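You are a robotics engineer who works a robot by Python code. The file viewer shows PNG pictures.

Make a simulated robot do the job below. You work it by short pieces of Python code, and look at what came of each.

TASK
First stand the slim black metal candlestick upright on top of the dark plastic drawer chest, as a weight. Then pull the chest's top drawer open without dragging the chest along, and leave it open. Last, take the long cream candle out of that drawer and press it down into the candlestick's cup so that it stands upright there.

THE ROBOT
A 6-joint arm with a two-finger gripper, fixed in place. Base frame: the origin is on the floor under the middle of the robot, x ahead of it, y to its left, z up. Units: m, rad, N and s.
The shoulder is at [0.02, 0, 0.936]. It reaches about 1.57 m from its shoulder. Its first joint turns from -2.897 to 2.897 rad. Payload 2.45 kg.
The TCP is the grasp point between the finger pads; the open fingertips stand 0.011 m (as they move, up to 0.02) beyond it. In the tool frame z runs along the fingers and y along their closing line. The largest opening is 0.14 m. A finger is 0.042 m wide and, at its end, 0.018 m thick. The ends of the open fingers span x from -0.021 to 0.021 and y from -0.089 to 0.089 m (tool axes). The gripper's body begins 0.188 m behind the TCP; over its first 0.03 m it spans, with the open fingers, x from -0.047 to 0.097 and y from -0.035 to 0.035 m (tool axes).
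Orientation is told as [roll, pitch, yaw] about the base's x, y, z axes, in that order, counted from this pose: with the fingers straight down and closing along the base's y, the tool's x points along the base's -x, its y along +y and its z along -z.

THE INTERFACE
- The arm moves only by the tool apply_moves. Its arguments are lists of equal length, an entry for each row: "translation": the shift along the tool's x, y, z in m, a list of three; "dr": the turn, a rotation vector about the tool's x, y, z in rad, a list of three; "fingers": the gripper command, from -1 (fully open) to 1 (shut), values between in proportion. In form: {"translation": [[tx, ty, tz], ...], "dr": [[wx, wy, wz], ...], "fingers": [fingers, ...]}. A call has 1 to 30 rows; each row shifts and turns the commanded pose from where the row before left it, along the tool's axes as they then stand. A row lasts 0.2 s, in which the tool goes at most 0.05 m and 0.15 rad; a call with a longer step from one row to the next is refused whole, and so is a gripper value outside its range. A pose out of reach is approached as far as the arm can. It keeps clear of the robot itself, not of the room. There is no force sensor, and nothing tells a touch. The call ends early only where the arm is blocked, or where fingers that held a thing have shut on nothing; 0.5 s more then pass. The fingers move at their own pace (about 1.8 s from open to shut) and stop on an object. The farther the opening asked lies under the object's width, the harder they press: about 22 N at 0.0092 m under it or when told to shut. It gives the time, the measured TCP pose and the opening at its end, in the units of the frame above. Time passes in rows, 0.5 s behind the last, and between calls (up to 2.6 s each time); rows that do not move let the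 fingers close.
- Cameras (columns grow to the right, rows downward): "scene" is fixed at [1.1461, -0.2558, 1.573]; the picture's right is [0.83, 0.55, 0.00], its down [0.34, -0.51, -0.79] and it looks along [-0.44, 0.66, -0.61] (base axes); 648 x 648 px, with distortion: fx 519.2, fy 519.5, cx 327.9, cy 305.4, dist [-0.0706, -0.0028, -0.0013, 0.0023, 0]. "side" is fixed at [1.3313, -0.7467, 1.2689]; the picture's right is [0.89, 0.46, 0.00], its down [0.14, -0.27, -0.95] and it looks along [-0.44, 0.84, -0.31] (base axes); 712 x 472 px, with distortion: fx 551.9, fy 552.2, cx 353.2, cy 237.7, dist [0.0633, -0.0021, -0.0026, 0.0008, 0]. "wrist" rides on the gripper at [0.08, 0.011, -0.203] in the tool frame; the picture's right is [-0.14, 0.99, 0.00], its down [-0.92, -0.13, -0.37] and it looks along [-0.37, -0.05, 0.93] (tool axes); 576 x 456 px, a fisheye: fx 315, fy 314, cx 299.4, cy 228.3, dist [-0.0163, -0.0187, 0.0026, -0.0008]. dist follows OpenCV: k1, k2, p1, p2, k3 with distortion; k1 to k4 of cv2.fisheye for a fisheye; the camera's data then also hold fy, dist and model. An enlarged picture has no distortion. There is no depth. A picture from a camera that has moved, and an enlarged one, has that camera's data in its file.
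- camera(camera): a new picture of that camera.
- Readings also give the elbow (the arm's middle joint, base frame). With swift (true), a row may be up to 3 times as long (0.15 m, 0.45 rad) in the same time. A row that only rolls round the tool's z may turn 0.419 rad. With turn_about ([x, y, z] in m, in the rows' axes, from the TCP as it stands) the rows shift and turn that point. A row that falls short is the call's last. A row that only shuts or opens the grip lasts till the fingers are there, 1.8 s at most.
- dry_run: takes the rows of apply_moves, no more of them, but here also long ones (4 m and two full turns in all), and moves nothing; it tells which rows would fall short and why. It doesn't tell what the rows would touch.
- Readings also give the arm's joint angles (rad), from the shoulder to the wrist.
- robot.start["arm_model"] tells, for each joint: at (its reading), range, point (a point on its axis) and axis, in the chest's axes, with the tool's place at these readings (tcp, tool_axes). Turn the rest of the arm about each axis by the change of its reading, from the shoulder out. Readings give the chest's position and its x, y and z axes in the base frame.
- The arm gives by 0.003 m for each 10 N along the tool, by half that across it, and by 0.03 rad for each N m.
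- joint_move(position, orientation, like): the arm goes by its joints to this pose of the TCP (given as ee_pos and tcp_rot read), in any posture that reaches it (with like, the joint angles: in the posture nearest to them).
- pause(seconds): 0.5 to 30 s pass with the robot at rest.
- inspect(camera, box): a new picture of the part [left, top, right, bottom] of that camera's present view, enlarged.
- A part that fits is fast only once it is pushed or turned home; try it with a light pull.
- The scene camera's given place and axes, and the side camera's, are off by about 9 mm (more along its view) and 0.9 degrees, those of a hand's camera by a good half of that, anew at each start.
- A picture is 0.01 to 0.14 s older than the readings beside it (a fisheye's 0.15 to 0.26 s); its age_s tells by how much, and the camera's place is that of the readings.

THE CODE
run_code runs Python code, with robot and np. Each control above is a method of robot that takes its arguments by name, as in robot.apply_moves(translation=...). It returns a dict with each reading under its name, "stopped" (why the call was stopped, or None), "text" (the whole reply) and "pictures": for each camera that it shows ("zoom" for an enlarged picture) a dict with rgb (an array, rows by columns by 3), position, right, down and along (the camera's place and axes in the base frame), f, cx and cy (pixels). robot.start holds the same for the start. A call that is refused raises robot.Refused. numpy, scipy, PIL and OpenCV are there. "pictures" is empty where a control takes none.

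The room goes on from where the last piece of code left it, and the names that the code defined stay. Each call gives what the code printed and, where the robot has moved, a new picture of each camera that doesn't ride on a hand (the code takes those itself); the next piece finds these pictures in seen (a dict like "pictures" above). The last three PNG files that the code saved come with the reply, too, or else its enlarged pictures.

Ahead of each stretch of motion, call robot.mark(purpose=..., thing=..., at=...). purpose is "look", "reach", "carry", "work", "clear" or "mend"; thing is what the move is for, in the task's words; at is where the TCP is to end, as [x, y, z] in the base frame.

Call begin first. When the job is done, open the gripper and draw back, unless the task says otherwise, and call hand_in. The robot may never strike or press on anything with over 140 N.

Request:
begin()

```text
The code runs in /workdir/runs/start0.
clock: 0.0
ee_pos: [0.6711, 0.1349, 1.1767]
tcp_rot: [-0.001, -0.001, 0.0]
grip_width: 0.1399
joint angles: [-0.204, 0.113, 0.0, 1.782, 0.0, 1.246, 0.204]
elbow: [0.1463, 0.0241, 1.6262]
chest position: [0.0001, 0.0002, 0.9352]
chest axes: [[1.0, 0.0, -0.0001], [0.0, 1.0, 0.0], [0.0001, 0.0, 1.0]]
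at 0 s; pictures: scene, side
```

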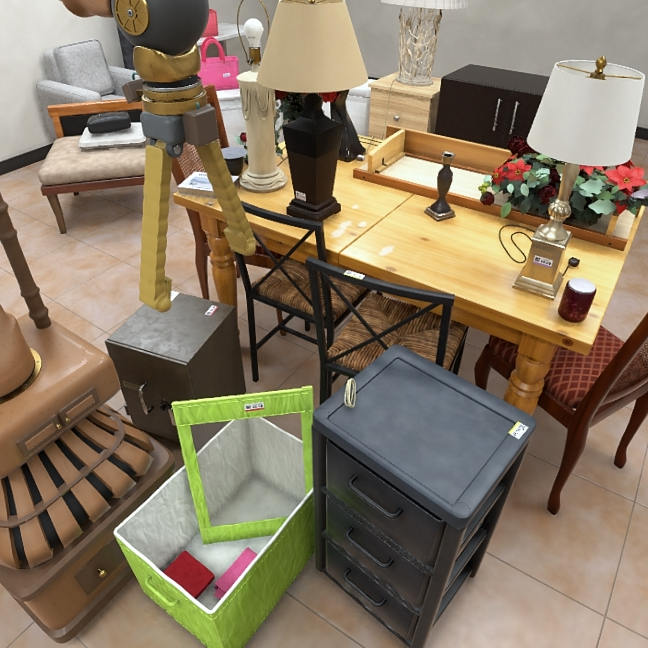

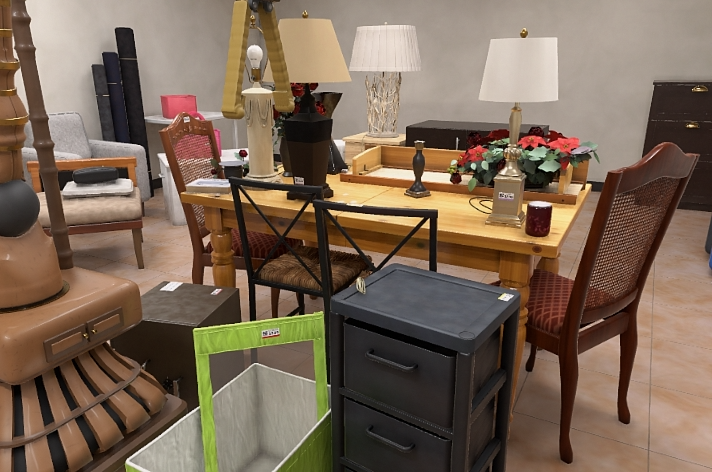

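```python
import json
s=robot.start
print(s.keys())
print(s['text'])
print(s['arm_model'])
for k,p in s['pictures'].items():
    print(k,{a:b for a,b in p.items() if a!='rgb'})
from PIL import Image
def save(p,n): Image.fromarray(np.asarray(p['rgb']).astype(np.uint8)).save(n)
Z={}
def zoom(cam,box,name):
    r=robot.inspect(camera=cam,box=box)
    p=r['pictures']['zoom']; Z[name]=p; save(p,name+'.png')
    print(name,p['rgb'].shape,{a:b for a,b in p.items() if a!='rgb'})
    return p
zoom('scene',[390,135,490,235],'cs_scene')
zoom('side',[375,125,460,210],'cs_side')
r=robot.camera(camera='wrist'); p=r['pictures']['wrist']; save(p,'w0.png'); Z['w0']=p
print({a:b for a,b in p.items() if a!='rgb'})
```

```text
dict_keys(['stopped', 'text', 'clock', 'ee_pos', 'tcp_rot', 'grip_width', 'joint angles', 'elbow', 'chest position', 'chest axes', 'pictures', 'arm_model'])
clock: 0.0
ee_pos: [0.6711, 0.1349, 1.1767]
tcp_rot: [-0.001, -0.001, 0.0]
grip_width: 0.1399
joint angles: [-0.204, 0.113, 0.0, 1.782, 0.0, 1.246, 0.204]
elbow: [0.1463, 0.0241, 1.6262]
chest position: [0.0001, 0.0002, 0.9352]
chest axes: [[1.0, 0.0, -0.0001], [0.0, 1.0, 0.0], [0.0001, 0.0, 1.0]]
{'at': [-0.20473, 0.11397, 0.0, 1.78163, 0.0, 1.24599, 0.20473], 'range': [[-2.86234, 2.86234], [-1.46608, 2.05949], [0.0, 0.0], [0.03491, 2.56563], [-2.86234, 2.86234], [-2.00713, 2.00713], [-3.00197, 3.00197]], 'point': [[0.02, 0.0, -0.2169], [0.0199, 0.0, 0.0003], [0.0433, 0.0048, 0.2089], [0.1446, 0.0258, 0.6903], [0.3229, 0.0629, 0.6797], [0.67, 0.1349, 0.5604], [0.67, 0.1349, 0.4904]], 'axis': [[0.0001, 0.0, -1.0], [-0.2033, 0.9791, 0.0], [0.0, 0.0, 0.0], [-0.2033, 0.9791, 0.0], [0.928, 0.1927, -0.319], [-0.2033, 0.9791, 0.0], [0.0001, 0.0, -1.0]], 'slides': [False, False, False, False, False, False, False], 'tcp':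 [0.67, 0.1349, 0.2404], 'tool_axes': [[-1.0, -0.0001, -0.0001], [-0.0001, 1.0, 0.0], [0.0001, 0.0, -1.0]]}
scene {'position': array([ 1.1461, -0.2558,  1.573 ]), 'right': array([0.832 , 0.5548, 0.    ]), 'down': array([ 0.3374, -0.506 , -0.7938]), 'along': array([-0.4404,  0.6604, -0.6082]), 'f': 519.2, 'cx': 327.9, 'cy': 305.4, 'fy': 519.5, 'dist': array([-0.0706, -0.0028, -0.0013,  0.0023,  0.    ]), 'model': 'radial', 'age_s': 0.078}
wrist {'position': array([0.5901, 0.1455, 1.379 ]), 'right': array([1.381e-01, 9.904e-01, 2.000e-04]), 'down': array([ 0.9206, -0.1285,  0.3689]), 'along': array([ 0.3654, -0.0508, -0.9295]), 'f': 315.0, 'cx': 299.4, 'cy': 228.3, 'fy': 314.0, 'dist': array([-0.0163, -0.0187,  0.0026, -0.0008]), 'model': 'fisheye', 'age_s': 0.237}
side {'position': array([ 1.3313, -0.7467,  1.2689]), 'right': array([0.8868, 0.4621, 0.    ]), 'down': array([ 0.1432, -0.2747, -0.9508]), 'along': array([-0.4393,  0.8432, -0.3098]), 'f': 551.9, 'cx': 353.2, 'cy': 237.7, 'fy': 552.2, 'dist': array([ 0.0633, -0.0021, -0.0026,  0.0008,  0.    ]), 'model': 'radial', 'age_s': 0.072}
cs_scene (648, 648, 3) {'position': array([ 1.1461, -0.2558,  1.573 ]), 'right': array([0.832 , 0.5548, 0.    ]), 'down': array([ 0.3374, -0.506 , -0.7938]), 'along': array([-0.4404,  0.6604, -0.6082]), 'f': 3303.4, 'cx': -395.2, 'cy': 1096.1, 'age_s': 0.078}
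cs_side (475, 712, 3) {'position': array([ 1.3313, -0.7467,  1.2689]), 'right': array([0.8868, 0.4621, 0.    ]), 'down': array([ 0.1432, -0.2747, -0.9508]), 'along': array([-0.4393,  0.8432, -0.3098]), 'f': 3094.0, 'cx': -3.3, 'cy': 628.8, 'age_s': 0.072}
{'position': array([0.5901, 0.1455, 1.379 ]), 'right': array([1.381e-01, 9.904e-01, 2.000e-04]), 'down': array([ 0.9206, -0.1285,  0.3689]), 'along': array([ 0.3654, -0.0508, -0.9295]), 'f': 315.0, 'cx': 299.4, 'cy': 228.3, 'fy': 314.0, 'dist': array([-0.0163, -0.0187,  0.0026, -0.0008]), 'model': 'fisheye', 'age_s': 0.237}
at 0 s; pictures: cs_scene.png, cs_side.png, w0.png
```

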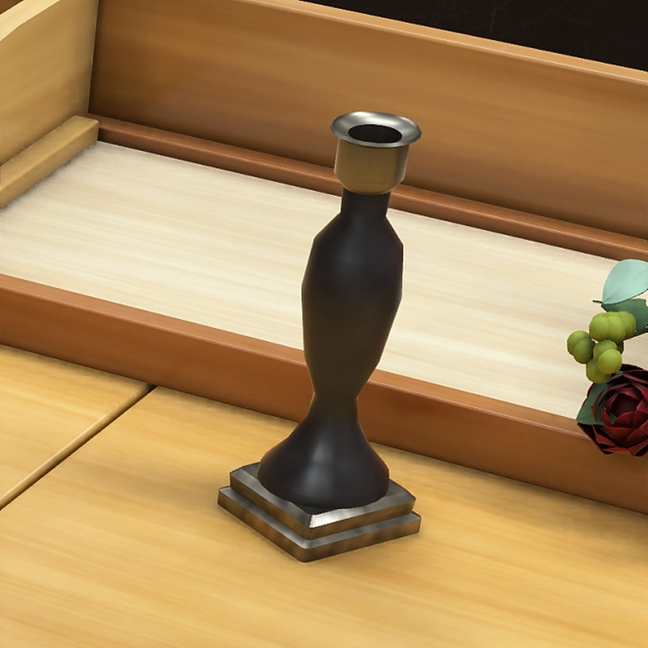

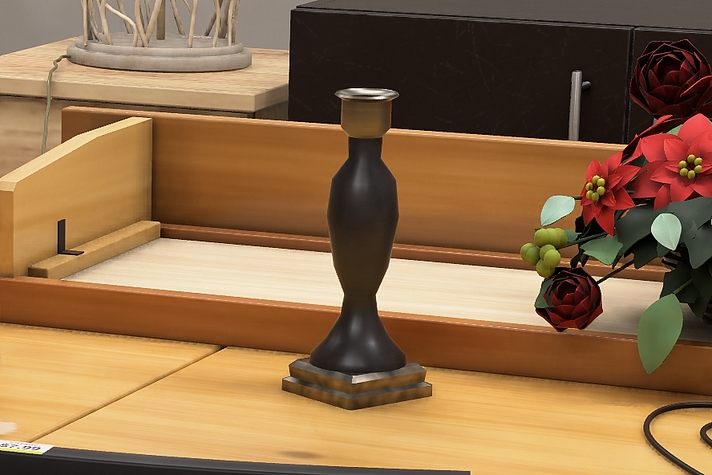

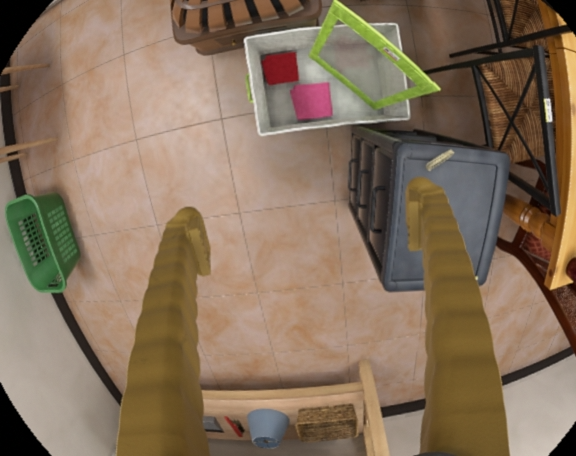

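```python
zoom('scene',[290,330,560,600],'ch_scene')
zoom('side',[300,250,540,472],'ch_side')
zoom('wrist',[330,110,530,310],'ch_wrist')
```

```text
ch_scene (648, 648, 3) {'position': array([ 1.1461, -0.2558,  1.573 ]), 'right': array([0.832 , 0.5548, 0.    ]), 'down': array([ 0.3374, -0.506 , -0.7938]), 'along': array([-0.4404,  0.6604, -0.6082]), 'f': 1190.8, 'cx': 92.5, 'cy': -56.6, 'age_s': 0.078}
ch_side (475, 712, 3) {'position': array([ 1.3313, -0.7467,  1.2689]), 'right': array([0.8868, 0.4621, 0.    ]), 'down': array([ 0.1432, -0.2747, -0.9508]), 'along': array([-0.4393,  0.8432, -0.3098]), 'f': 1191.3, 'cx': 213.3, 'cy': -26.7, 'age_s': 0.072}
ch_wrist (576, 576, 3) {'position': array([0.5901, 0.1455, 1.379 ]), 'right': array([1.381e-01, 9.904e-01, 2.000e-04]), 'down': array([ 0.9206, -0.1285,  0.3689]), 'along': array([ 0.3654, -0.0508, -0.9295]), 'f': 643.7, 'cx': -62.9, 'cy': 343.3, 'age_s': 0.237}
at 0 s; pictures: ch_scene.png, ch_side.png, ch_wrist.png
```

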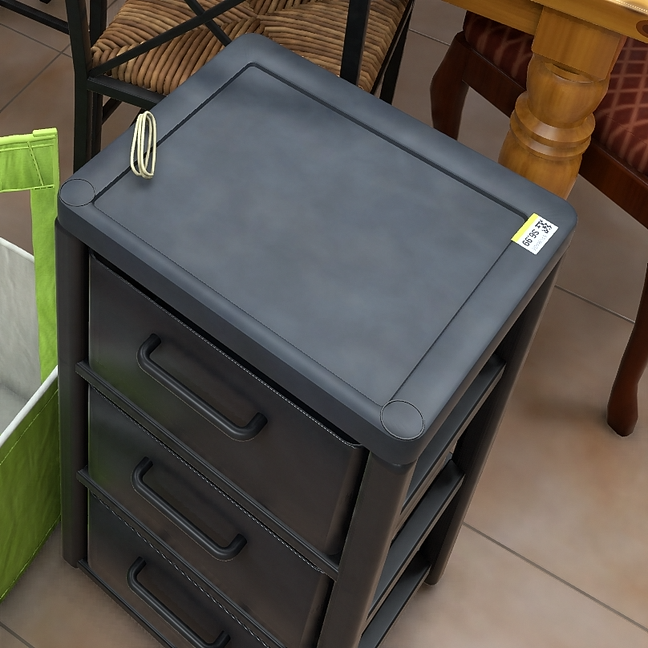

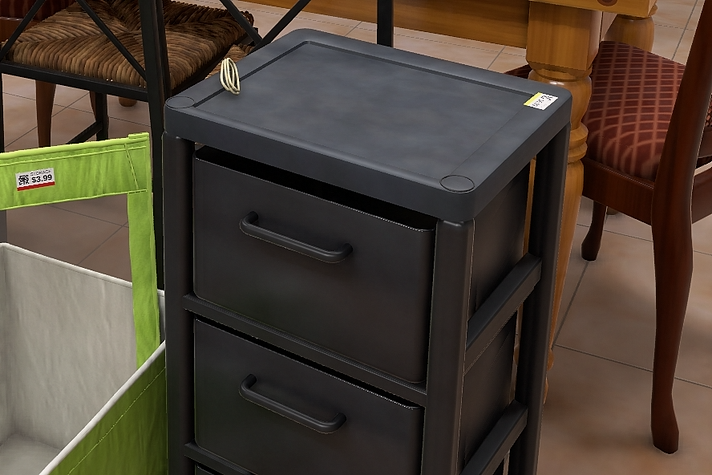

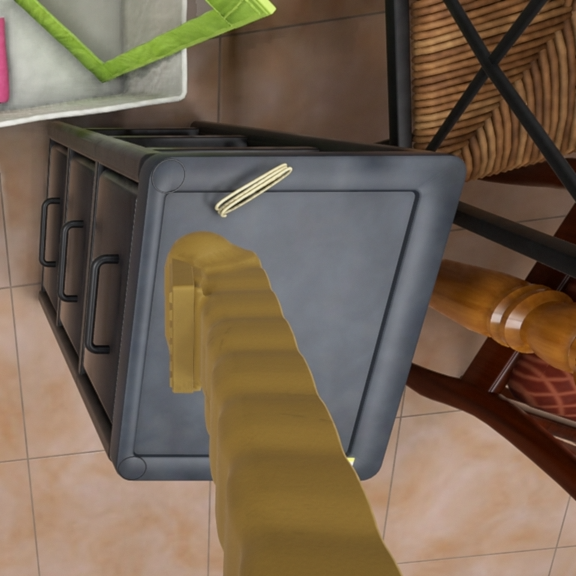

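```python
import cv2
from scipy.spatial.transform import Rotation as Rot
from scipy.optimize import least_squares
np.set_printoptions(precision=4,suppress=True)
def norm_xy(p,uv):
    uv=np.array(uv,float).reshape(1,1,2)
    K=np.array([[p['f'],0,p['cx']],[0,p.get('fy',p['f']),p['cy']],[0,0,1]])
    m=p.get('model')
    if m=='fisheye': return cv2.fisheye.undistortPoints(uv,K,np.array(p['dist'])).ravel()
    if m=='radial': return cv2.undistortPoints(uv,K,np.array(p['dist'])).ravel()
    return np.array([(uv[0,0,0]-p['cx'])/p['f'],(uv[0,0,1]-p['cy'])/p['f']])
def ray(p,uv):
    x,y=norm_xy(p,uv)
    d=x*np.array(p['right'])+y*np.array(p['down'])+np.array(p['along'])
    return np.array(p['position']),d/np.linalg.norm(d)
def tri(*obs):
    A=np.zeros((3,3));b=np.zeros(3);R=[]
    for n,uv in obs:
        o,d=ray(Z[n] if isinstance(n,str) else n,uv);M=np.eye(3)-np.outer(d,d);A+=M;b+=M@o;R.append((o,M))
    X=np.linalg.solve(A,b)
    return X,np.array([np.linalg.norm(M@(X-o)) for o,M in R])
def onz(n,uv,z):
    o,d=ray(Z[n] if isinstance(n,str) else n,uv);return o+d*(z-o[2])/d[2]
Z['scene']=s['pictures']['scene'];Z['side']=s['pictures']['side']
print('FL',tri(('ch_scene',(77,192)),('ch_side',(180,101.5)),('ch_wrist',(167,175))))
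print('FR',tri(('ch_scene',(402,419)),('ch_side',(457,183)),('ch_wrist',(131,467))))
print('BLin',tri(('ch_scene',(252,62)),('ch_side',(305,41)),('ch_wrist',(416,191))))
print('cup',tri(('cs_scene',(376,128)),('cs_side',(367,93))))
print('basecorner',tri(('cs_scene',(305,562)),('cs_side',(351,410))))
zoom('scene',[335,455,425,545],'h_scene')
zoom('side',[350,330,440,390],'h_side')
zoom('wrist',[340,160,420,240],'h_wrist')
```

```text
FL (array([0.7079, 0.3699, 0.692 ]), array([0.0043, 0.0032, 0.0016]))
FR (array([1.0562, 0.3204, 0.6944]), array([0.0059, 0.0045, 0.0028]))
BLin (array([0.7595, 0.6281, 0.6889]), array([0.0062, 0.0059, 0.003 ]))
cup (array([0.5758, 1.2722, 0.9599]), array([0.0078, 0.0078]))
basecorner (array([0.593 , 1.2165, 0.7497]), array([0.0071, 0.0071]))
h_scene (648, 648, 3) {'position': array([ 1.1461, -0.2558,  1.573 ]), 'right': array([0.832 , 0.5548, 0.    ]), 'down': array([ 0.3374, -0.506 , -0.7938]), 'along': array([-0.4404,  0.6604, -0.6082]), 'f': 3593.4, 'cx': -41.3, 'cy': -1042.4, 'age_s': 0.078}
h_side (475, 712, 3) {'position': array([ 1.3313, -0.7467,  1.2689]), 'right': array([0.8868, 0.4621, 0.    ]), 'down': array([ 0.1432, -0.2747, -0.9508]), 'along': array([-0.4393,  0.8432, -0.3098]), 'f': 4374.0, 'cx': 25.7, 'cy': -729.3, 'age_s': 0.072}
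h_wrist (576, 576, 3) {'position': array([0.5901, 0.1455, 1.379 ]), 'right': array([0.1381, 0.9904, 0.0002]), 'down': array([ 0.9206, -0.1285,  0.3689]), 'along': array([ 0.3654, -0.0508, -0.9295]), 'f': 2043.2, 'cx': -264.9, 'cy': 486.3, 'age_s': 0.237}
at 0 s; pictures: h_scene.png, h_side.png, h_wrist.png
```

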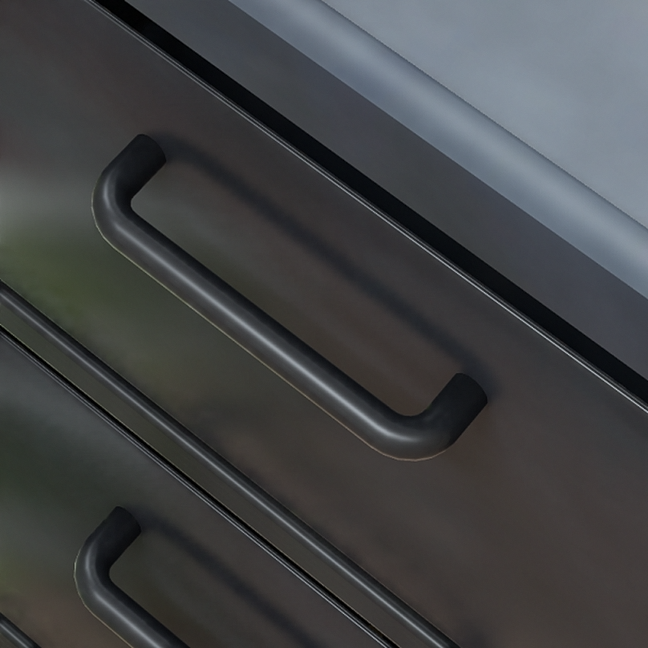

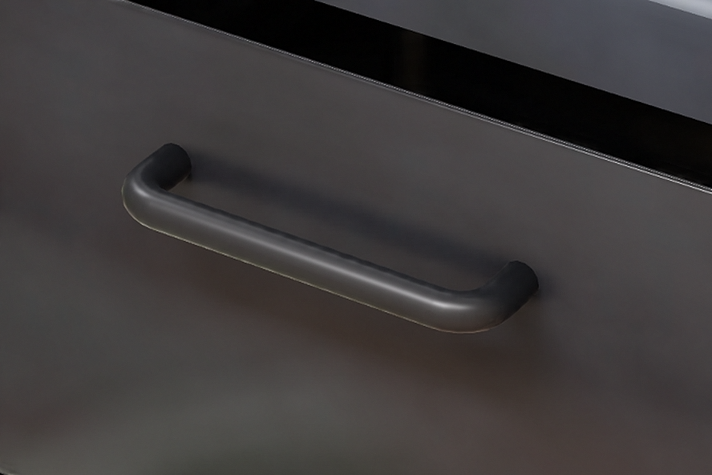

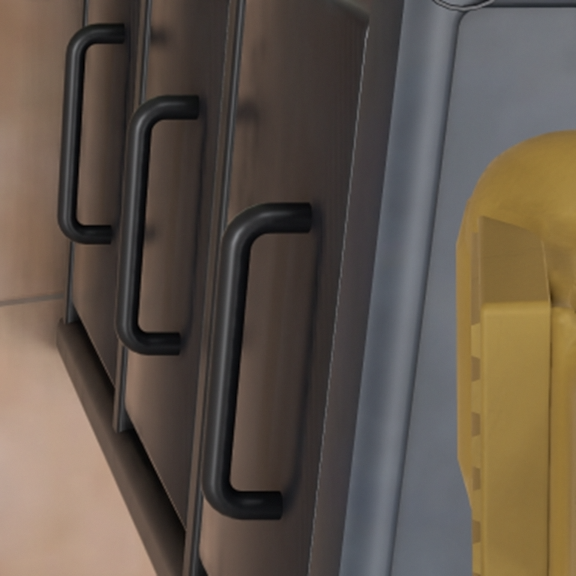

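```python
zoom('scene',[125,190,275,340],'f_scene')
zoom('side',[205,60,310,130],'f_side')
zoom('wrist',[150,130,470,330],'f_wrist')
```

```text
f_scene (648, 648, 3) {'position': array([ 1.1461, -0.2558,  1.573 ]), 'right': array([0.832 , 0.5548, 0.    ]), 'down': array([ 0.3374, -0.506 , -0.7938]), 'along': array([-0.4404,  0.6604, -0.6082]), 'f': 2192.4, 'cx': 871.7, 'cy': 496.8, 'age_s': 0.078}
f_side (475, 712, 3) {'position': array([ 1.3313, -0.7467,  1.2689]), 'right': array([0.8868, 0.4621, 0.    ]), 'down': array([ 0.1432, -0.2747, -0.9508]), 'along': array([-0.4393,  0.8432, -0.3098]), 'f': 3767.3, 'cx': 1004.4, 'cy': 1202.1, 'age_s': 0.072}
f_wrist (576, 576, 3) {'position': array([0.5901, 0.1455, 1.379 ]), 'right': array([0.1381, 0.9904, 0.0002]), 'down': array([ 0.9206, -0.1285,  0.3689]), 'along': array([ 0.3654, -0.0508, -0.9295]), 'f': 490.4, 'cx': 264.2, 'cy': 284.4, 'age_s': 0.237}
at 0 s; pictures: f_scene.png, f_side.png, f_wrist.png
```

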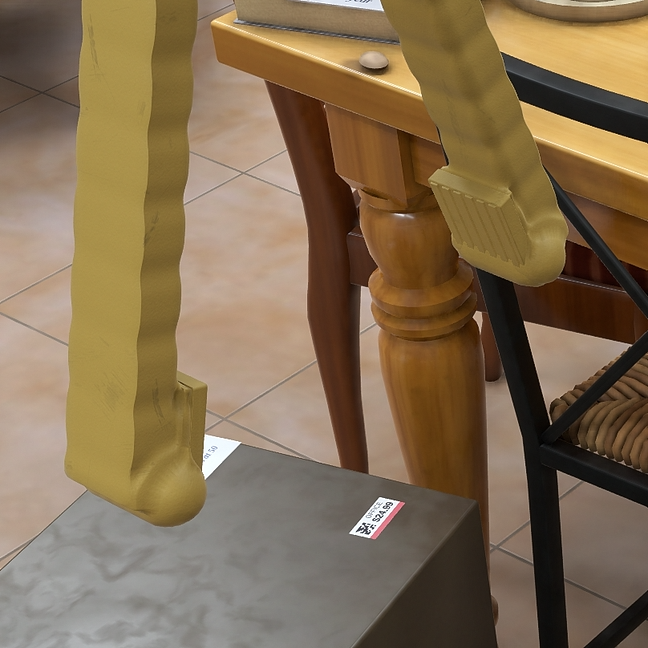

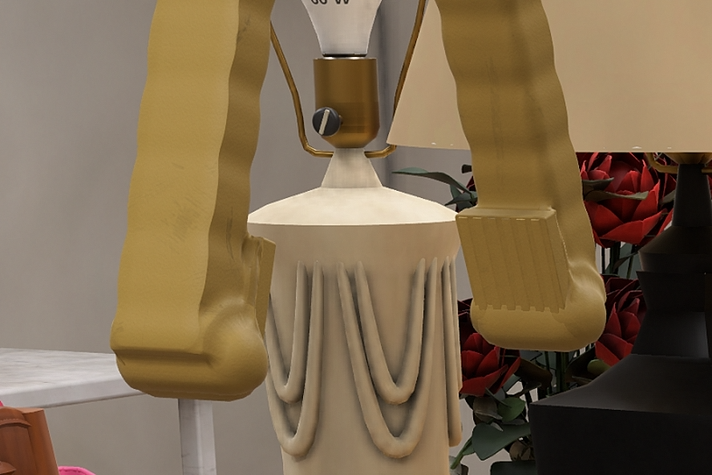

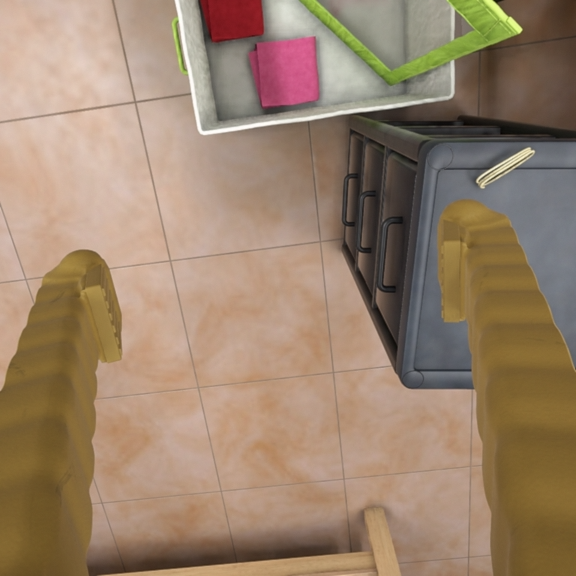

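```python
zoom('scene',[100,370,350,620],'g_scene')
zoom('side',[110,300,368,472],'g_side')
zoom('wrist',[235,0,455,150],'g_wrist')
```

```text
g_scene (648, 648, 3) {'position': array([ 1.1461, -0.2558,  1.573 ]), 'right': array([0.832 , 0.5548, 0.    ]), 'down': array([ 0.3374, -0.506 , -0.7938]), 'along': array([-0.4404,  0.6604, -0.6082]), 'f': 1263.4, 'cx': 589.3, 'cy': -157.4, 'age_s': 0.078}
g_side (475, 712, 3) {'position': array([ 1.3313, -0.7467,  1.2689]), 'right': array([0.8868, 0.4621, 0.    ]), 'down': array([ 0.1432, -0.2747, -0.9508]), 'along': array([-0.4393,  0.8432, -0.3098]), 'f': 1536.9, 'cx': 670.3, 'cy': -172.3, 'age_s': 0.072}
g_wrist (576, 576, 3) {'position': array([0.5901, 0.1455, 1.379 ]), 'right': array([0.1381, 0.9904, 0.0002]), 'down': array([ 0.9206, -0.1285,  0.3689]), 'along': array([ 0.3654, -0.0508, -0.9295]), 'f': 593.6, 'cx': 154.7, 'cy': 674.1, 'age_s': 0.237}
at 0 s; pictures: g_scene.png, g_side.png, g_wrist.png
```

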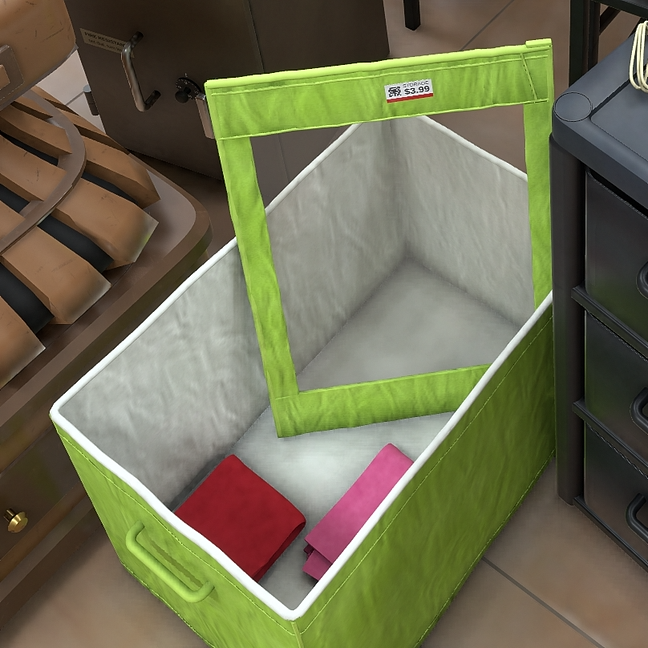

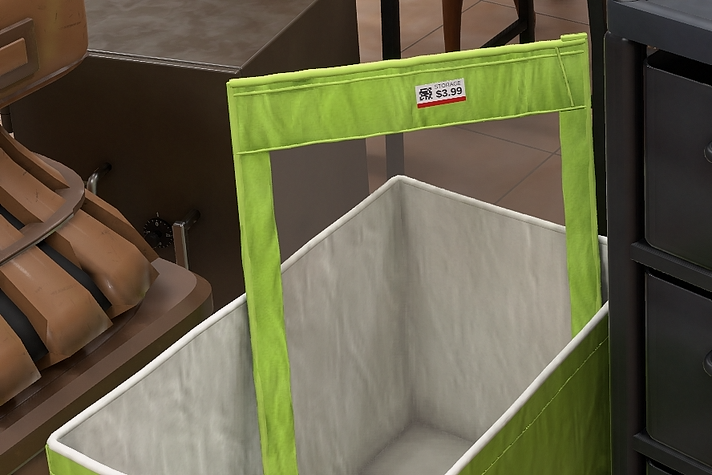

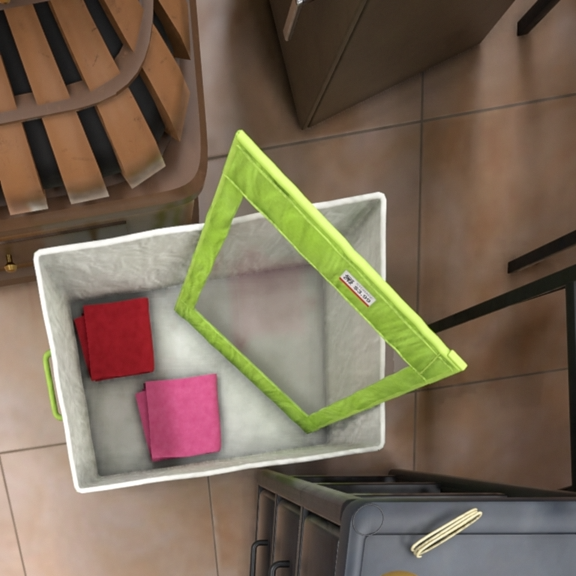

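```python
zoom('scene',[220,0,648,428],'t_scene')
zoom('side',[215,10,605,270],'t_side')
zoom('wrist',[440,20,576,300],'t_wrist')
```

```text
t_scene (648, 648, 3) {'position': array([ 1.1461, -0.2558,  1.573 ]), 'right': array([0.832 , 0.5548, 0.    ]), 'down': array([ 0.3374, -0.506 , -0.7938]), 'along': array([-0.4404,  0.6604, -0.6082]), 'f': 749.3, 'cx': 161.0, 'cy': 464.9, 'age_s': 0.078}
t_side (475, 712, 3) {'position': array([ 1.3313, -0.7467,  1.2689]), 'right': array([0.8868, 0.4621, 0.    ]), 'down': array([ 0.1432, -0.2747, -0.9508]), 'along': array([-0.4393,  0.8432, -0.3098]), 'f': 1017.6, 'cx': 253.9, 'cy': 414.4, 'age_s': 0.072}
t_wrist (576, 576, 3) {'position': array([0.5901, 0.1455, 1.379 ]), 'right': array([0.1381, 0.9904, 0.0002]), 'down': array([ 0.9206, -0.1285,  0.3689]), 'along': array([ 0.3654, -0.0508, -0.9295]), 'f': 231.9, 'cx': 78.5, 'cy': 497.1, 'age_s': 0.237}
at 0 s; pictures: t_scene.png, t_side.png, t_wrist.png
```

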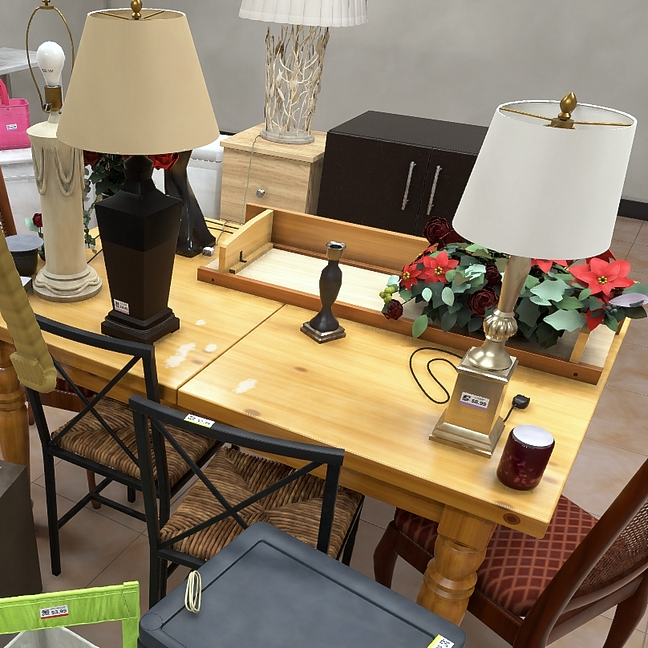

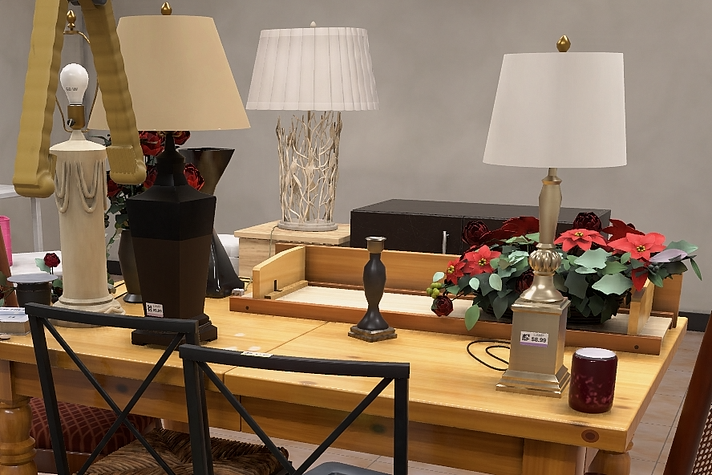

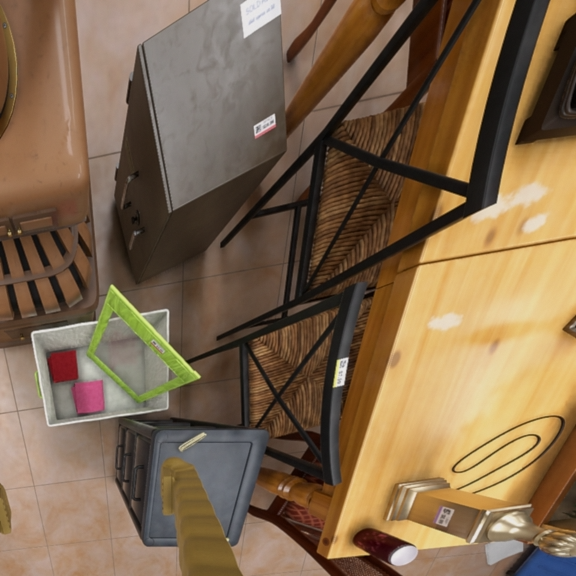

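```python
def camof(n):
    p=Z[n]
    if np.allclose(p['position'],Z['scene']['position']): return 0
    if np.allclose(p['position'],Z['side']['position']): return 1
    return 2
CP=np.zeros((3,6))
def campose(n,cp=None):
    cp=CP if cp is None else cp
    p=Z[n];c=cp[camof(n)]
    R=np.array([p['right'],p['down'],p['along']]).T
    U,_,V=np.linalg.svd(R);R=U@V
    return np.array(p['position'])+R@c[:3], R@Rot.from_rotvec(c[3:]).as_matrix()
def ray(n,uv):
    x,y=norm_xy(Z[n],uv);o,R=campose(n);d=R@np.array([x,y,1]);return o,d/np.linalg.norm(d)
def tri(*obs):
    A=np.zeros((3,3));b=np.zeros(3);R=[]
    for n,uv in obs:
        o,d=ray(n,uv);M=np.eye(3)-np.outer(d,d);A+=M;b+=M@o;R.append((o,M))
    X=np.linalg.solve(A,b)
    return X,np.array([np.linalg.norm(M@(X-o)) for o,M in R])
def onz(n,uv,z):
    o,d=ray(n,uv);return o+d*(z-o[2])/d[2]
def proj(n,X):
    p=Z[n];o,R=campose(n);c=(np.atleast_2d(X)-o)@R
    K=np.array([[p['f'],0,p['cx']],[0,p.get('fy',p['f']),p['cy']],[0,0,1]])
    m=p.get('model')
    if m=='fisheye': return cv2.fisheye.projectPoints(c.reshape(-1,1,3),np.zeros(3),np.zeros(3),K,np.array(p['dist']))[0].reshape(-1,2)
    return cv2.projectPoints(c,np.zeros(3),np.zeros(3),K,np.array(p['dist']) if m else np.zeros(5))[0].reshape(-1,2)
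PTS={
'FL':[('ch_scene',(77,192)),('ch_side',(180,101.5)),('ch_wrist',(167,175))],
'FR':[('ch_scene',(402,419)),('ch_side',(457,183)),('ch_wrist',(131,467))],
'BLin':[('ch_scene',(252,62)),('ch_side',(305,41)),('ch_wrist',(416,191))],
'cup':[('cs_scene',(376,128)),('cs_side',(367,93))],
'bc':[('cs_scene',(305,562)),('cs_side',(351,410))],
'hL':[('h_scene',(151,149)),('h_side',(176,161)),('h_wrist',(311,217))],
'hR':[('h_scene',(472,389)),('h_side',(523,278)),('h_wrist',(282,505))],
'glab':[('g_scene',(409,91)),('g_side',(441,93)),('g_wrist',(357,289))],
'gFL':[('g_scene',(55,411)),('g_side',(52,440)),('g_wrist',(37,254))],
'gFR':[('g_scene',(294,616)),('g_wrist',(78,490))],
'gBL':[('g_side',(399,177)),('g_wrist',(384,195))],
'gtl':[('g_scene',(206,82)),('g_side',(228,81)),('g_wrist',(240,131))],
'gtr':[('g_scene',(550,40)),('g_side',(586,35)),('g_wrist',(465,366))],
'slab':[('f_scene',(377,518)),('t_wrist',(265,126))],
'clab':[('t_scene',(199,421)),('t_side',(256,354)),('t_wrist',(341,372))],
'llab':[('t_scene',(474,401)),('t_side',(534,338)),('t_wrist',(445,516))],
'fin':[('t_scene',(571,92)),('t_side',(564,35))],
'blab':[('t_scene',(121,307)),('t_side',(154,310))],
'pad1':[('f_scene',(500,207)),('f_side',(545,219)),('f_wrist',(443,321))],
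'pad2':[('f_scene',(429,181)),('f_side',(456,216))],
}
def bundle(PTS,extra=None,verbose=True):
    global CP
    names=list(PTS);X0=np.array([tri(*PTS[k])[0] for k in names])
    obs=[(i,n,np.r_[norm_xy(Z[n],uv),1]) for i,k in enumerate(names) for n,uv in PTS[k]]
    ims=set(n for _,n,_ in obs)
    def res(v):
        cp=v[:18].reshape(3,6);X=v[18:].reshape(-1,3);r=[]
        P={n:campose(n,cp) for n in ims}
        for i,n,d in obs:
            o,R=P[n];c=R.T@(X[i]-o)
            sig=np.hypot(1.5/Z[n]['f'],0.0006 if camof(n)<2 else 0.002)
            r+=list((c/np.linalg.norm(c)-d/np.linalg.norm(d))/sig)
        for k in range(3):
            f=1 if k<2 else .55
            r+=list(cp[k,:3]/(np.array([.005,.005,.008])*f))+list(cp[k,3:]/(.009*f))
        if extra: r+=list(extra(dict(zip(names,X))))
        return np.array(r)
    sol=least_squares(res,np.r_[CP.ravel(),X0.ravel()],loss='soft_l1')
    CP=sol.x[:18].reshape(3,6);X=dict(zip(names,sol.x[18:].reshape(-1,3)))
    if verbose:
        print(CP,sol.cost)
        for k in names: print(k,X[k],tri(*PTS[k])[1])
    return X
def extra(X):
    m=(X['pad1']+X['pad2'])/2
    return [(X['FL'][2]-X['FR'][2])/.001,(X['hL'][2]-X['hR'][2])/.001,(X['gFL'][2]-X['gFR'][2])/.003,(X['gFL'][2]-X['gBL'][2])/.003,(m[0]-.6705)/.0015,(m[1]-.2049)/.003]
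X=bundle(PTS,extra)
```

```text
[[-0.0034  0.0016  0.0056  0.0077 -0.0012 -0.0098]
 [ 0.001   0.     -0.0051  0.0052  0.001   0.0005]
 [ 0.0022  0.0026  0.0005 -0.002  -0.0037 -0.0007]] 4.664138904165194
FL [0.7096 0.3672 0.7031] [0.0006 0.0005 0.001 ]
FR [1.0546 0.3205 0.7031] [0.0004 0.0001 0.0005]
BLin [0.7604 0.6215 0.702 ] [0.0012 0.0013 0.0004]
cup [0.5693 1.2772 0.9709] [0.0001 0.0001]
bc [0.5851 1.227  0.7583] [0. 0.]
hL [0.8203 0.3394 0.5962] [0.0006 0.0002 0.0008]
hR [0.941  0.3233 0.5963] [0.0006 0.0002 0.0007]
glab [0.459  0.4158 0.5202] [0.0002 0.0004 0.0002]
gFL [0.3195 0.0063 0.3318] [0.0009 0.0003 0.0008]
gFR [0.6569 0.0045 0.332 ] [0.0005 0.0005]
gBL [0.3185 0.5144 0.3316] [0. 0.]
gtl [0.2984 0.2797 0.558 ] [0.0001 0.0001 0.0001]
gtr [0.5649 0.5338 0.5602] [0.0007 0.0006 0.0002]
slab [-0.0248  0.7345  0.4322] [0.0004 0.0004]
clab [0.6049 0.6614 0.8638] [0.001  0.0008 0.0015]
llab [0.9711 1.0041 0.8579] [0.0021 0.0012 0.0032]
fin [0.9689 1.0459 1.3536] [0.0002 0.0002]
blab [0.1945 0.9933 0.8341] [0.0005 0.0005]
pad1 [0.6856 0.204  1.208 ] [0.0002 0.0001 0.0003]
pad2 [0.6543 0.2037 1.2081] [0.0001 0.0001]
at 0 s; pictures: none, as the robot has not moved
```

```python
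print('base L',tri(('cs_scene',(218,503)),('cs_side',(282,390))))
print('base R',tri(('cs_scene',(420,531)),('cs_side',(432,396))))
print('base F',tri(('cs_scene',(305,562)),('cs_side',(351,410))))
cup=X['cup']
def onplane(n,uv,P,N):
    o,d=ray(n,uv);return o+d*((P-o)@N)/(d@N)
o,_=campose('cs_side');N=cup-o;N[2]=0;N/=np.linalg.norm(N)
for l,r_,v in [(335,399,94),(342,392,103),(341,391,130),(349,382,142),(348,382,158),(332,396,180),(328,399,215),(333,392,260),(345,377,295),(342,379,310),(310,405,358)]:
    a=onplane('cs_side',(l,v),cup,N);b=onplane('cs_side',(r_,v),cup,N);print(v,(a+b)/2,np.linalg.norm(a-b))
print('beige finial',tri(('t_scene',(137,8)),('t_side',(166,10))))
for nm,P,pts in [('white',X['fin'],[(483,163),(627,165),(503,54),(623,53)]),('beige',tri(('t_scene',(137,8)),('t_side',(166,10)))[0],[(88,128),(250,127),(120,17),(213,17)])]:
    N=P-o;N[2]=0;N/=np.linalg.norm(N)
    for uv in pts:
        q=onplane('t_side',uv,P,N);print(nm,q,np.linalg.norm((q-P)[:2]))
print('chair1 R',tri(('t_scene',(343,451)),('t_side',(409,365))),'L',tri(('t_scene',(131,398)),('t_side',(181,346))))
print('chair2 R',tri(('t_scene',(153,346)),('t_side',(197,321))))
print('tray front',onz('cs_scene',(0,343),.758),onz('cs_scene',(648,515),.758))
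print('tray back top',tri(('t_scene',(247,205)),('t_side',(275,244))))
print('rose',tri(('cs_scene',(622,410)),('cs_side',(570,298))))
print('cord',tri(('ch_scene',(147,112)),('ch_side',(226,60)),('ch_wrist',(290,167))),tri(('ch_scene',(147,177)),('ch_side',(236,93)),('ch_wrist',(220,213))))
```

```text
base L (array([0.5181, 1.2634, 0.7576]), array([0.0001, 0.0001]))
base R (array([0.6201, 1.2949, 0.7578]), array([0.0001, 0.0001]))
base F (array([0.5851, 1.227 , 0.7583]), array([0., 0.]))
94 [0.5694 1.2772 0.9702] 0.04398565833141624
103 [0.5696 1.2773 0.964 ] 0.03439346658638579
130 [0.5696 1.2773 0.9454] 0.03448548205703217
142 [0.5696 1.2773 0.937 ] 0.022787605933338284
158 [0.5696 1.2773 0.9259] 0.02351531912244984
180 [0.5695 1.2773 0.9105] 0.044361850426806536
215 [0.57   1.2774 0.8859] 0.049383278220223356
260 [0.5704 1.2776 0.8541] 0.0412203727618627
295 [0.5702 1.2776 0.8291] 0.022436150693339665
310 [0.5703 1.2776 0.8183] 0.025981056199391134
358 [0.5694 1.2772 0.7836] 0.06704031396476205
beige finial (array([0.2256, 1.0215, 1.4131]), array([0.001, 0.001]))
white [0.8558 1.0229 1.149 ] 0.11544192390401088
white [1.0846 1.0695 1.1501] 0.1180822955407497
white [0.876  1.0271 1.3252] 0.0947788165571598
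white [1.0606 1.0646 1.3251] 0.09352103137447572
beige [0.0909 0.9372 1.1972] 0.158992317343408
beige [0.3609 1.1061 1.1981] 0.15949871026153062
beige [0.1506 0.9745 1.4006] 0.08855548536645294
beige [0.3008 1.0685 1.4014] 0.08860802190795164
chair1 R (array([0.8401, 0.7247, 0.8595]), array([0.0005, 0.0005])) L (array([0.4665, 0.6562, 0.8625]), array([0., 0.]))
chair2 R (array([0.3874, 0.8413, 0.8606]), array([0.0008, 0.0008]))
tray front [0.3238 1.3759 0.758 ] [0.7133 1.3817 0.758 ]
tray back top (array([0.1529, 1.6449, 0.8835]), array([0.001, 0.001]))
rose (array([0.6971, 1.3546, 0.8248]), array([0.0014, 0.0014]))
cord (array([0.7142, 0.4825, 0.7163]), array([0.0011, 0.0026, 0.0016])) (array([0.7554, 0.4208, 0.7031]), array([0.0007, 0.0007, 0.0001]))
at 0 s; pictures: none, as the robot has not moved
```

```python
PTS['pad3']=[('f_scene',(207,385)),('f_side',(275,243)),('f_wrist',(122,360))]
def extra(X):
    m=(X['pad1']+X['pad2'])/2; m2=(X['pad1']+X['pad3'])/2
    return [(X['FL'][2]-X['FR'][2])/.001,(X['hL'][2]-X['hR'][2])/.001,(X['gFL'][2]-X['gFR'][2])/.003,(X['gFL'][2]-X['gBL'][2])/.003,(m[0]-.6705)/.0015,(m2[1]-.1349)/.001]
X=bundle(PTS,extra)
print('pad low',tri(('f_scene',(524,265)),('f_side',(564,310))),tri(('f_scene',(456,240)),('f_side',(476,305))))
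R0=np.diag([-1.,1,-1])
def Rof(rpy): return Rot.from_euler('xyz',rpy).as_matrix()@R0
def rpyof(R): return Rot.from_matrix(R@R0.T).as_euler('xyz')
AM=s['arm_model'];CH=np.array(s['chest position'])
def fk(q):
    R=np.eye(3);t=np.zeros(3);pts=[]
    for i in range(7):
        p=np.array(AM['point'][i]);a=np.array(AM['axis'][i])
        pts.append(R@p+t+CH)
        if np.linalg.norm(a)<.5: continue
        Ri=Rot.from_rotvec(a/np.linalg.norm(a)*(q[i]-AM['at'][i])).as_matrix()
        t=t+R@(p-Ri@p);R=R@Ri
    return R@np.array(AM['tcp'])+t+CH,R@np.array(AM['tool_axes']).T,np.array(pts)
def ik(P,R,q0):
    idx=[0,1,3,4,5,6]
    def f(v):
        q=np.zeros(7);q[idx]=v;p,r,_=fk(q)
        return np.r_[p-P,.3*Rot.from_matrix(r@R.T).as_rotvec(),1e-4*(v-np.array(q0)[idx])]
    so=least_squares(f,np.array(q0)[idx]);q=np.zeros(7);q[idx]=so.x
    return q,np.linalg.norm(so.fun[:6])
def toolR(yaw,pitch,roll=0):
    # fingers toward heading yaw, pitch below horizontal; roll 0: closing line level, camera below
    y,p=np.radians([yaw,pitch])
    z=np.array([np.cos(y)*np.cos(p),np.sin(y)*np.cos(p),-np.sin(p)]);Y=np.array([-np.sin(y),np.cos(y),0])
    return np.array([np.cross(Y,z),Y,z]).T@Rot.from_rotvec([0,0,np.radians(roll)]).as_matrix()
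print(toolR(0,90))
q=np.array(s['joint angles'])
for P,R in [((.62,.7,1.12),toolR(60,55)),((.595,1.14,.98),toolR(98,30)),((.57,1.278,.886),toolR(98,30)),((.905,.51,.83),toolR(60,30)),((.905,.51,.83),toolR(82,30)),((.876,.3,.596),toolR(82.3,30,90)),((.85,.1,.596),toolR(82.3,30,90))]:
    q,e=ik(np.array(P),R,q);print(q,e,fk(q)[2][[3,5]])
```

```text
[[-0.0058  0.0023  0.0038  0.0063 -0.0027 -0.0096]
 [-0.0004 -0.0007 -0.0063  0.005  -0.0004  0.001 ]
 [-0.0017  0.004   0.0013 -0.0023 -0.0064 -0.0021]] 5.426282316174584
FL [0.7096 0.3598 0.7062] [0.0006 0.0004 0.001 ]
FR [1.0532 0.3137 0.7061] [0.0005 0.0002 0.0007]
BLin [0.7602 0.6123 0.7052] [0.0014 0.0012 0.0005]
cup [0.5706 1.262  0.973 ] [0.0001 0.0001]
bc [0.5861 1.2124 0.7617] [0.0001 0.0001]
hL [0.8199 0.332  0.5998] [0.0005 0.0002 0.0007]
hR [0.9402 0.3161 0.5999] [0.0005 0.0001 0.0005]
glab [0.4606 0.4072 0.5248] [0.0002 0.0002 0.0001]
gFL [ 0.3217 -0.0006  0.3375] [0.0008 0.0003 0.0006]
gFR [ 0.6575 -0.0021  0.3376] [0.0004 0.0004]
gBL [0.3209 0.5046 0.3374] [0.0002 0.0002]
gtl [0.3007 0.2719 0.5624] [0.0003 0.0001 0.0004]
gtr [0.5658 0.5245 0.5645] [0.0007 0.0006 0.0002]
slab [-0.018   0.7209  0.4399] [0.0007 0.0007]
clab [0.6057 0.6519 0.8665] [0.0008 0.0007 0.0012]
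llab [0.9696 0.9931 0.86  ] [0.0016 0.0006 0.0021]
fin [0.9677 1.0347 1.3532] [0. 0.]
blab [0.198  0.9802 0.8373] [0.0003 0.0003]
pad1 [0.6857 0.1986 1.209 ] [0.     0.0001 0.0001]
pad2 [0.6546 0.198  1.2092] [0. 0.]
pad3 [0.6857 0.072  1.2091] [0.0001 0.     0.0001]
pad low (array([0.6852, 0.2076, 1.1823]), array([0.0001, 0.0001])) (array([0.6548, 0.2063, 1.1827]), array([0.0003, 0.0003]))
[[-1.  0.  0.]
 [ 0.  1.  0.]
 [-0.  0. -1.]]
[-0.8166  0.271   0.      1.787   0.2763  0.5015 -0.4335] 8.937878396458036e-08 [[0.18   0.1704 1.5971]
 [0.5282 0.5411 1.3821]]
[-0.9541  0.8462  0.      1.2284  1.3494  0.655  -1.7348] 1.832915065872278e-07 [[0.3416 0.4537 1.3635]
 [0.6336 0.8656 1.14  ]]
[-1.0404  1.0806  0.      0.9029  1.2382  0.6053 -1.5502] 4.7795425433579614e-08 [[0.344  0.5523 1.2226]
 [0.6086 1.0036 1.046 ]]
[-0.3468  0.6884  0.      1.94    2.1065  0.7063 -2.6321] 1.6556163452094637e-07 [[0.4731 0.1639 1.4456]
 [0.7664 0.27   0.99  ]]
[-0.2713  0.7627  0.      1.7553  1.5566  0.9173 -2.4013] 5.222811326593681e-08 [[0.5194 0.139  1.4084]
 [0.8664 0.2356 0.99  ]]
[-0.0307  1.0058  0.      1.8477  1.5642  1.0241 -1.2363] 6.577835746018446e-08 [[0.6367 0.0191 1.2697]
 [0.8389 0.0254 0.756 ]]
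[ 0.217   1.002   0.      1.8633  1.3373  1.091  -1.2591] 1.1338113138825739e-08 [[ 0.6212 -0.1324  1.272 ]
 [ 0.8129 -0.1746  0.756 ]]
at 0 s; pictures: none, as the robot has not moved
```

```python
from scipy.interpolate import CubicSpline, PchipInterpolator
from scipy.spatial.transform import Slerp, RotationSpline
CMD={'P':np.array([0.6705,0.1349,1.1762]),'R':R0.copy(),'w':0.14,'q':np.array(s['joint angles'])}
def fcmd(w): return float(np.clip(1-2*w/0.14,-1,1))
def plan(way,w=None,v=0.047,om=0.135,ramp=3,wspan=(0,1),start=None):
    st=start or CMD
    Ps=np.array([st['P']]+[np.array(a[0],float) for a in way]);Rs=Rot.from_matrix([st['R']]+[a[1] for a in way])
    seg=np.maximum(np.linalg.norm(np.diff(Ps,axis=0),axis=1)/v,(Rs[:-1].inv()*Rs[1:]).magnitude()/om)
    t=np.r_[0,np.cumsum(np.maximum(seg,1e-4))]
    fp=PchipInterpolator(t,Ps); rv=(Rs[0].inv()*Rs).as_rotvec(); fr_=PchipInterpolator(t,rv)
    fr=lambda u: Rs[0]*Rot.from_rotvec(fr_(u))
    u=np.linspace(0,t[-1],600);Pu=fp(u);Ru=fr(u)
    c=np.r_[0,np.cumsum(np.maximum(np.linalg.norm(np.diff(Pu,axis=0),axis=1)/v,(Ru[:-1].inv()*Ru[1:]).magnitude()/om)+1e-9)]
    n=1
    while True:
        k=np.arange(n);sp=np.minimum(1,np.minimum(k+1,n-k)/(ramp+.5))
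        if sp.sum()>=c[-1]: break
        n+=1
    cc=np.cumsum(sp)/sp.sum();ui=np.interp(cc*c[-1],c,u)
    w1=st['w'] if w is None else w
    ws=st['w']+(w1-st['w'])*np.clip((cc-wspan[0])/(wspan[1]-wspan[0]),0,1)
    return list(zip(fp(ui),fr(ui).as_matrix(),ws))
def rows(tr,start=None):
    st=start or CMD
    P,R=st['P'],st['R'];T=[];D=[];F=[]
    for p,r,w in tr:
        T.append((R.T@(p-P)).tolist());D.append(Rot.from_matrix(R.T@r).as_rotvec().tolist());F.append(fcmd(w));P,R=p,r
    return dict(translation=T,dr=D,fingers=F)
def run(tr):
    global last
    for i in range(0,len(tr),30):
        part=tr[i:i+30];last=robot.apply_moves(**rows(part))
        CMD.update(P=part[-1][0].copy(),R=part[-1][1].copy(),w=part[-1][2],q=np.array(last['joint angles']))
        print('t',last['clock'],'pos',last['ee_pos'],'err',np.array(last['ee_pos'])-CMD['P'],'rot err',Rot.from_matrix(Rof(last['tcp_rot'])@CMD['R'].T).as_rotvec(),'w',last['grip_width'],'q',last['joint angles'],last['stopped'])
        if last['stopped']: print(last['text']);break
    return last
def check(tr,q=None,step=3):
    q=CMD['q'] if q is None else q
    for i,(p,r,w) in enumerate(tr):
        q,e=ik(p,r,q);pts=fk(q)[2]
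        L=np.vstack([np.linspace(pts[1],pts[3],15),np.linspace(pts[3],pts[5],15),np.linspace(pts[5],p,15)])
        if i%step==0 or i==len(tr)-1: print(i,p,q.round(2),'%.4f'%e,'beige %.2f white %.2f'%(np.linalg.norm(L[:,:2]-[.226,1.015],axis=1).min()-.16,np.linalg.norm(L[:,:2]-[.968,1.04],axis=1).min()-.12))
    return q
def snap(name,cam='wrist'):
    p=robot.camera(camera=cam)['pictures'][cam];Z[name]=p;save(p,name+'.png');return p
Rg=toolR(98,30);G=np.array([.570,1.268,.888])
pre=G-0.11*Rg[:,2]
tr=plan([((.645,.70,1.13),toolR(62,56)),(pre,Rg)],w=.10)
print(len(tr));check(tr)
print(robot.dry_run(**rows(tr))['text'])
```

```text
26
0 [0.6704 0.1481 1.1762] [-0.22  0.11  0.    1.78  0.    1.23  0.19] 0.0000 beige 0.78 white 0.82
3 [0.6684 0.2605 1.1735] [-0.38  0.1   0.    1.81  0.01  1.09  0.1 ] 0.0000 beige 0.71 white 0.72
6 [0.6632 0.3989 1.1647] [-0.54  0.12  0.    1.82  0.04  0.9  -0.04] 0.0000 beige 0.60 white 0.59
9 [0.6557 0.5368 1.151 ] [-0.67  0.18  0.    1.8   0.12  0.73 -0.22] 0.0000 beige 0.48 white 0.47
12 [0.6468 0.6743 1.1336] [-0.77  0.27  0.    1.74  0.27  0.59 -0.46] 0.0000 beige 0.38 white 0.37
15 [0.6356 0.8098 1.1065] [-0.85  0.4   0.    1.65  0.52  0.5  -0.78] 0.0000 beige 0.30 white 0.28
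18 [0.6201 0.9398 1.0605] [-0.9   0.54  0.    1.54  0.88  0.47 -1.2 ] 0.0000 beige 0.24 white 0.24
21 [0.6017 1.0643 1.002 ] [-0.95  0.72  0.    1.39  1.21  0.53 -1.57] 0.0000 beige 0.22 white 0.25
24 [0.5853 1.1623 0.9494] [-0.98  0.88  0.    1.21  1.36  0.62 -1.73] 0.0000 beige 0.21 white 0.24
25 [0.5833 1.1737 0.943 ] [-0.98  0.9   0.    1.18  1.37  0.63 -1.74] 0.0000 beige 0.22 white 0.24
every row is in reach
at 0 s; pictures: scene, side
```

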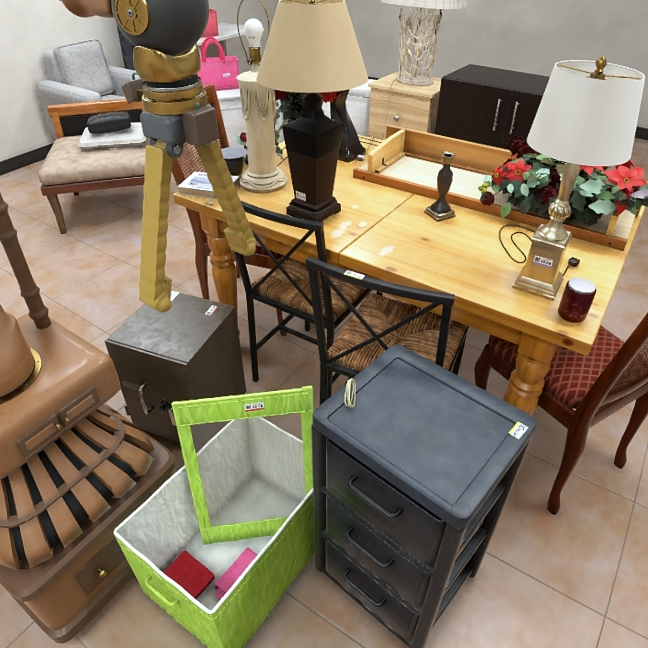

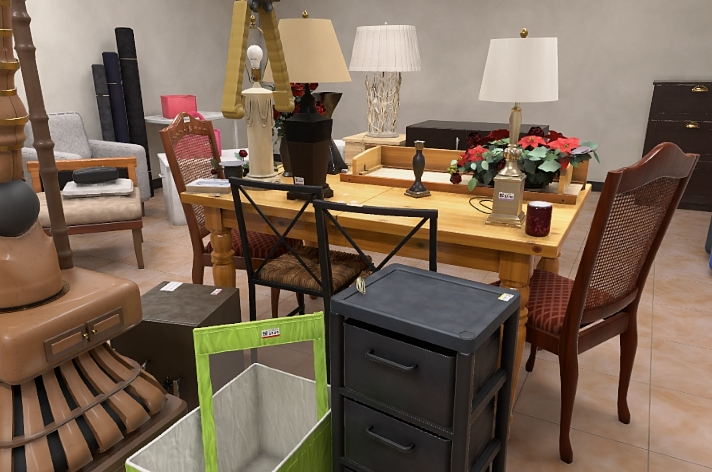

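```python
def zoom(cam,box,name):
    r=robot.inspect(camera=cam,box=[int(b) for b in box])
    p=r['pictures']['zoom']; Z[name]=p; save(p,name+'.png'); return p
zoom('scene',[330,110,530,310],'t2_scene');zoom('side',[330,110,560,260],'t2_side')
robot.mark(purpose='reach',thing='slim black metal candlestick',at=G.tolist())
run(tr)
snap('w1')
c=proj('scene',pre)[0];zoom('scene',[c[0]-60,c[1]-60,c[0]+60,c[1]+60],'f1_scene')
c=proj('side',pre)[0];zoom('side',[c[0]-75,c[1]-50,c[0]+75,c[1]+50],'f1_side')
```

```text
t 5.8 pos [0.5809, 1.1735, 0.9413] err [-0.0024 -0.0002 -0.0017] rot err [ 0.0031 -0.0021  0.0042] w 0.1002 q [-0.981, 0.902, 0.0, 1.187, 1.379, 0.63, -1.759] None
at 6 s; pictures: scene, side, w1.png, f1_scene.png, f1_side.png
```

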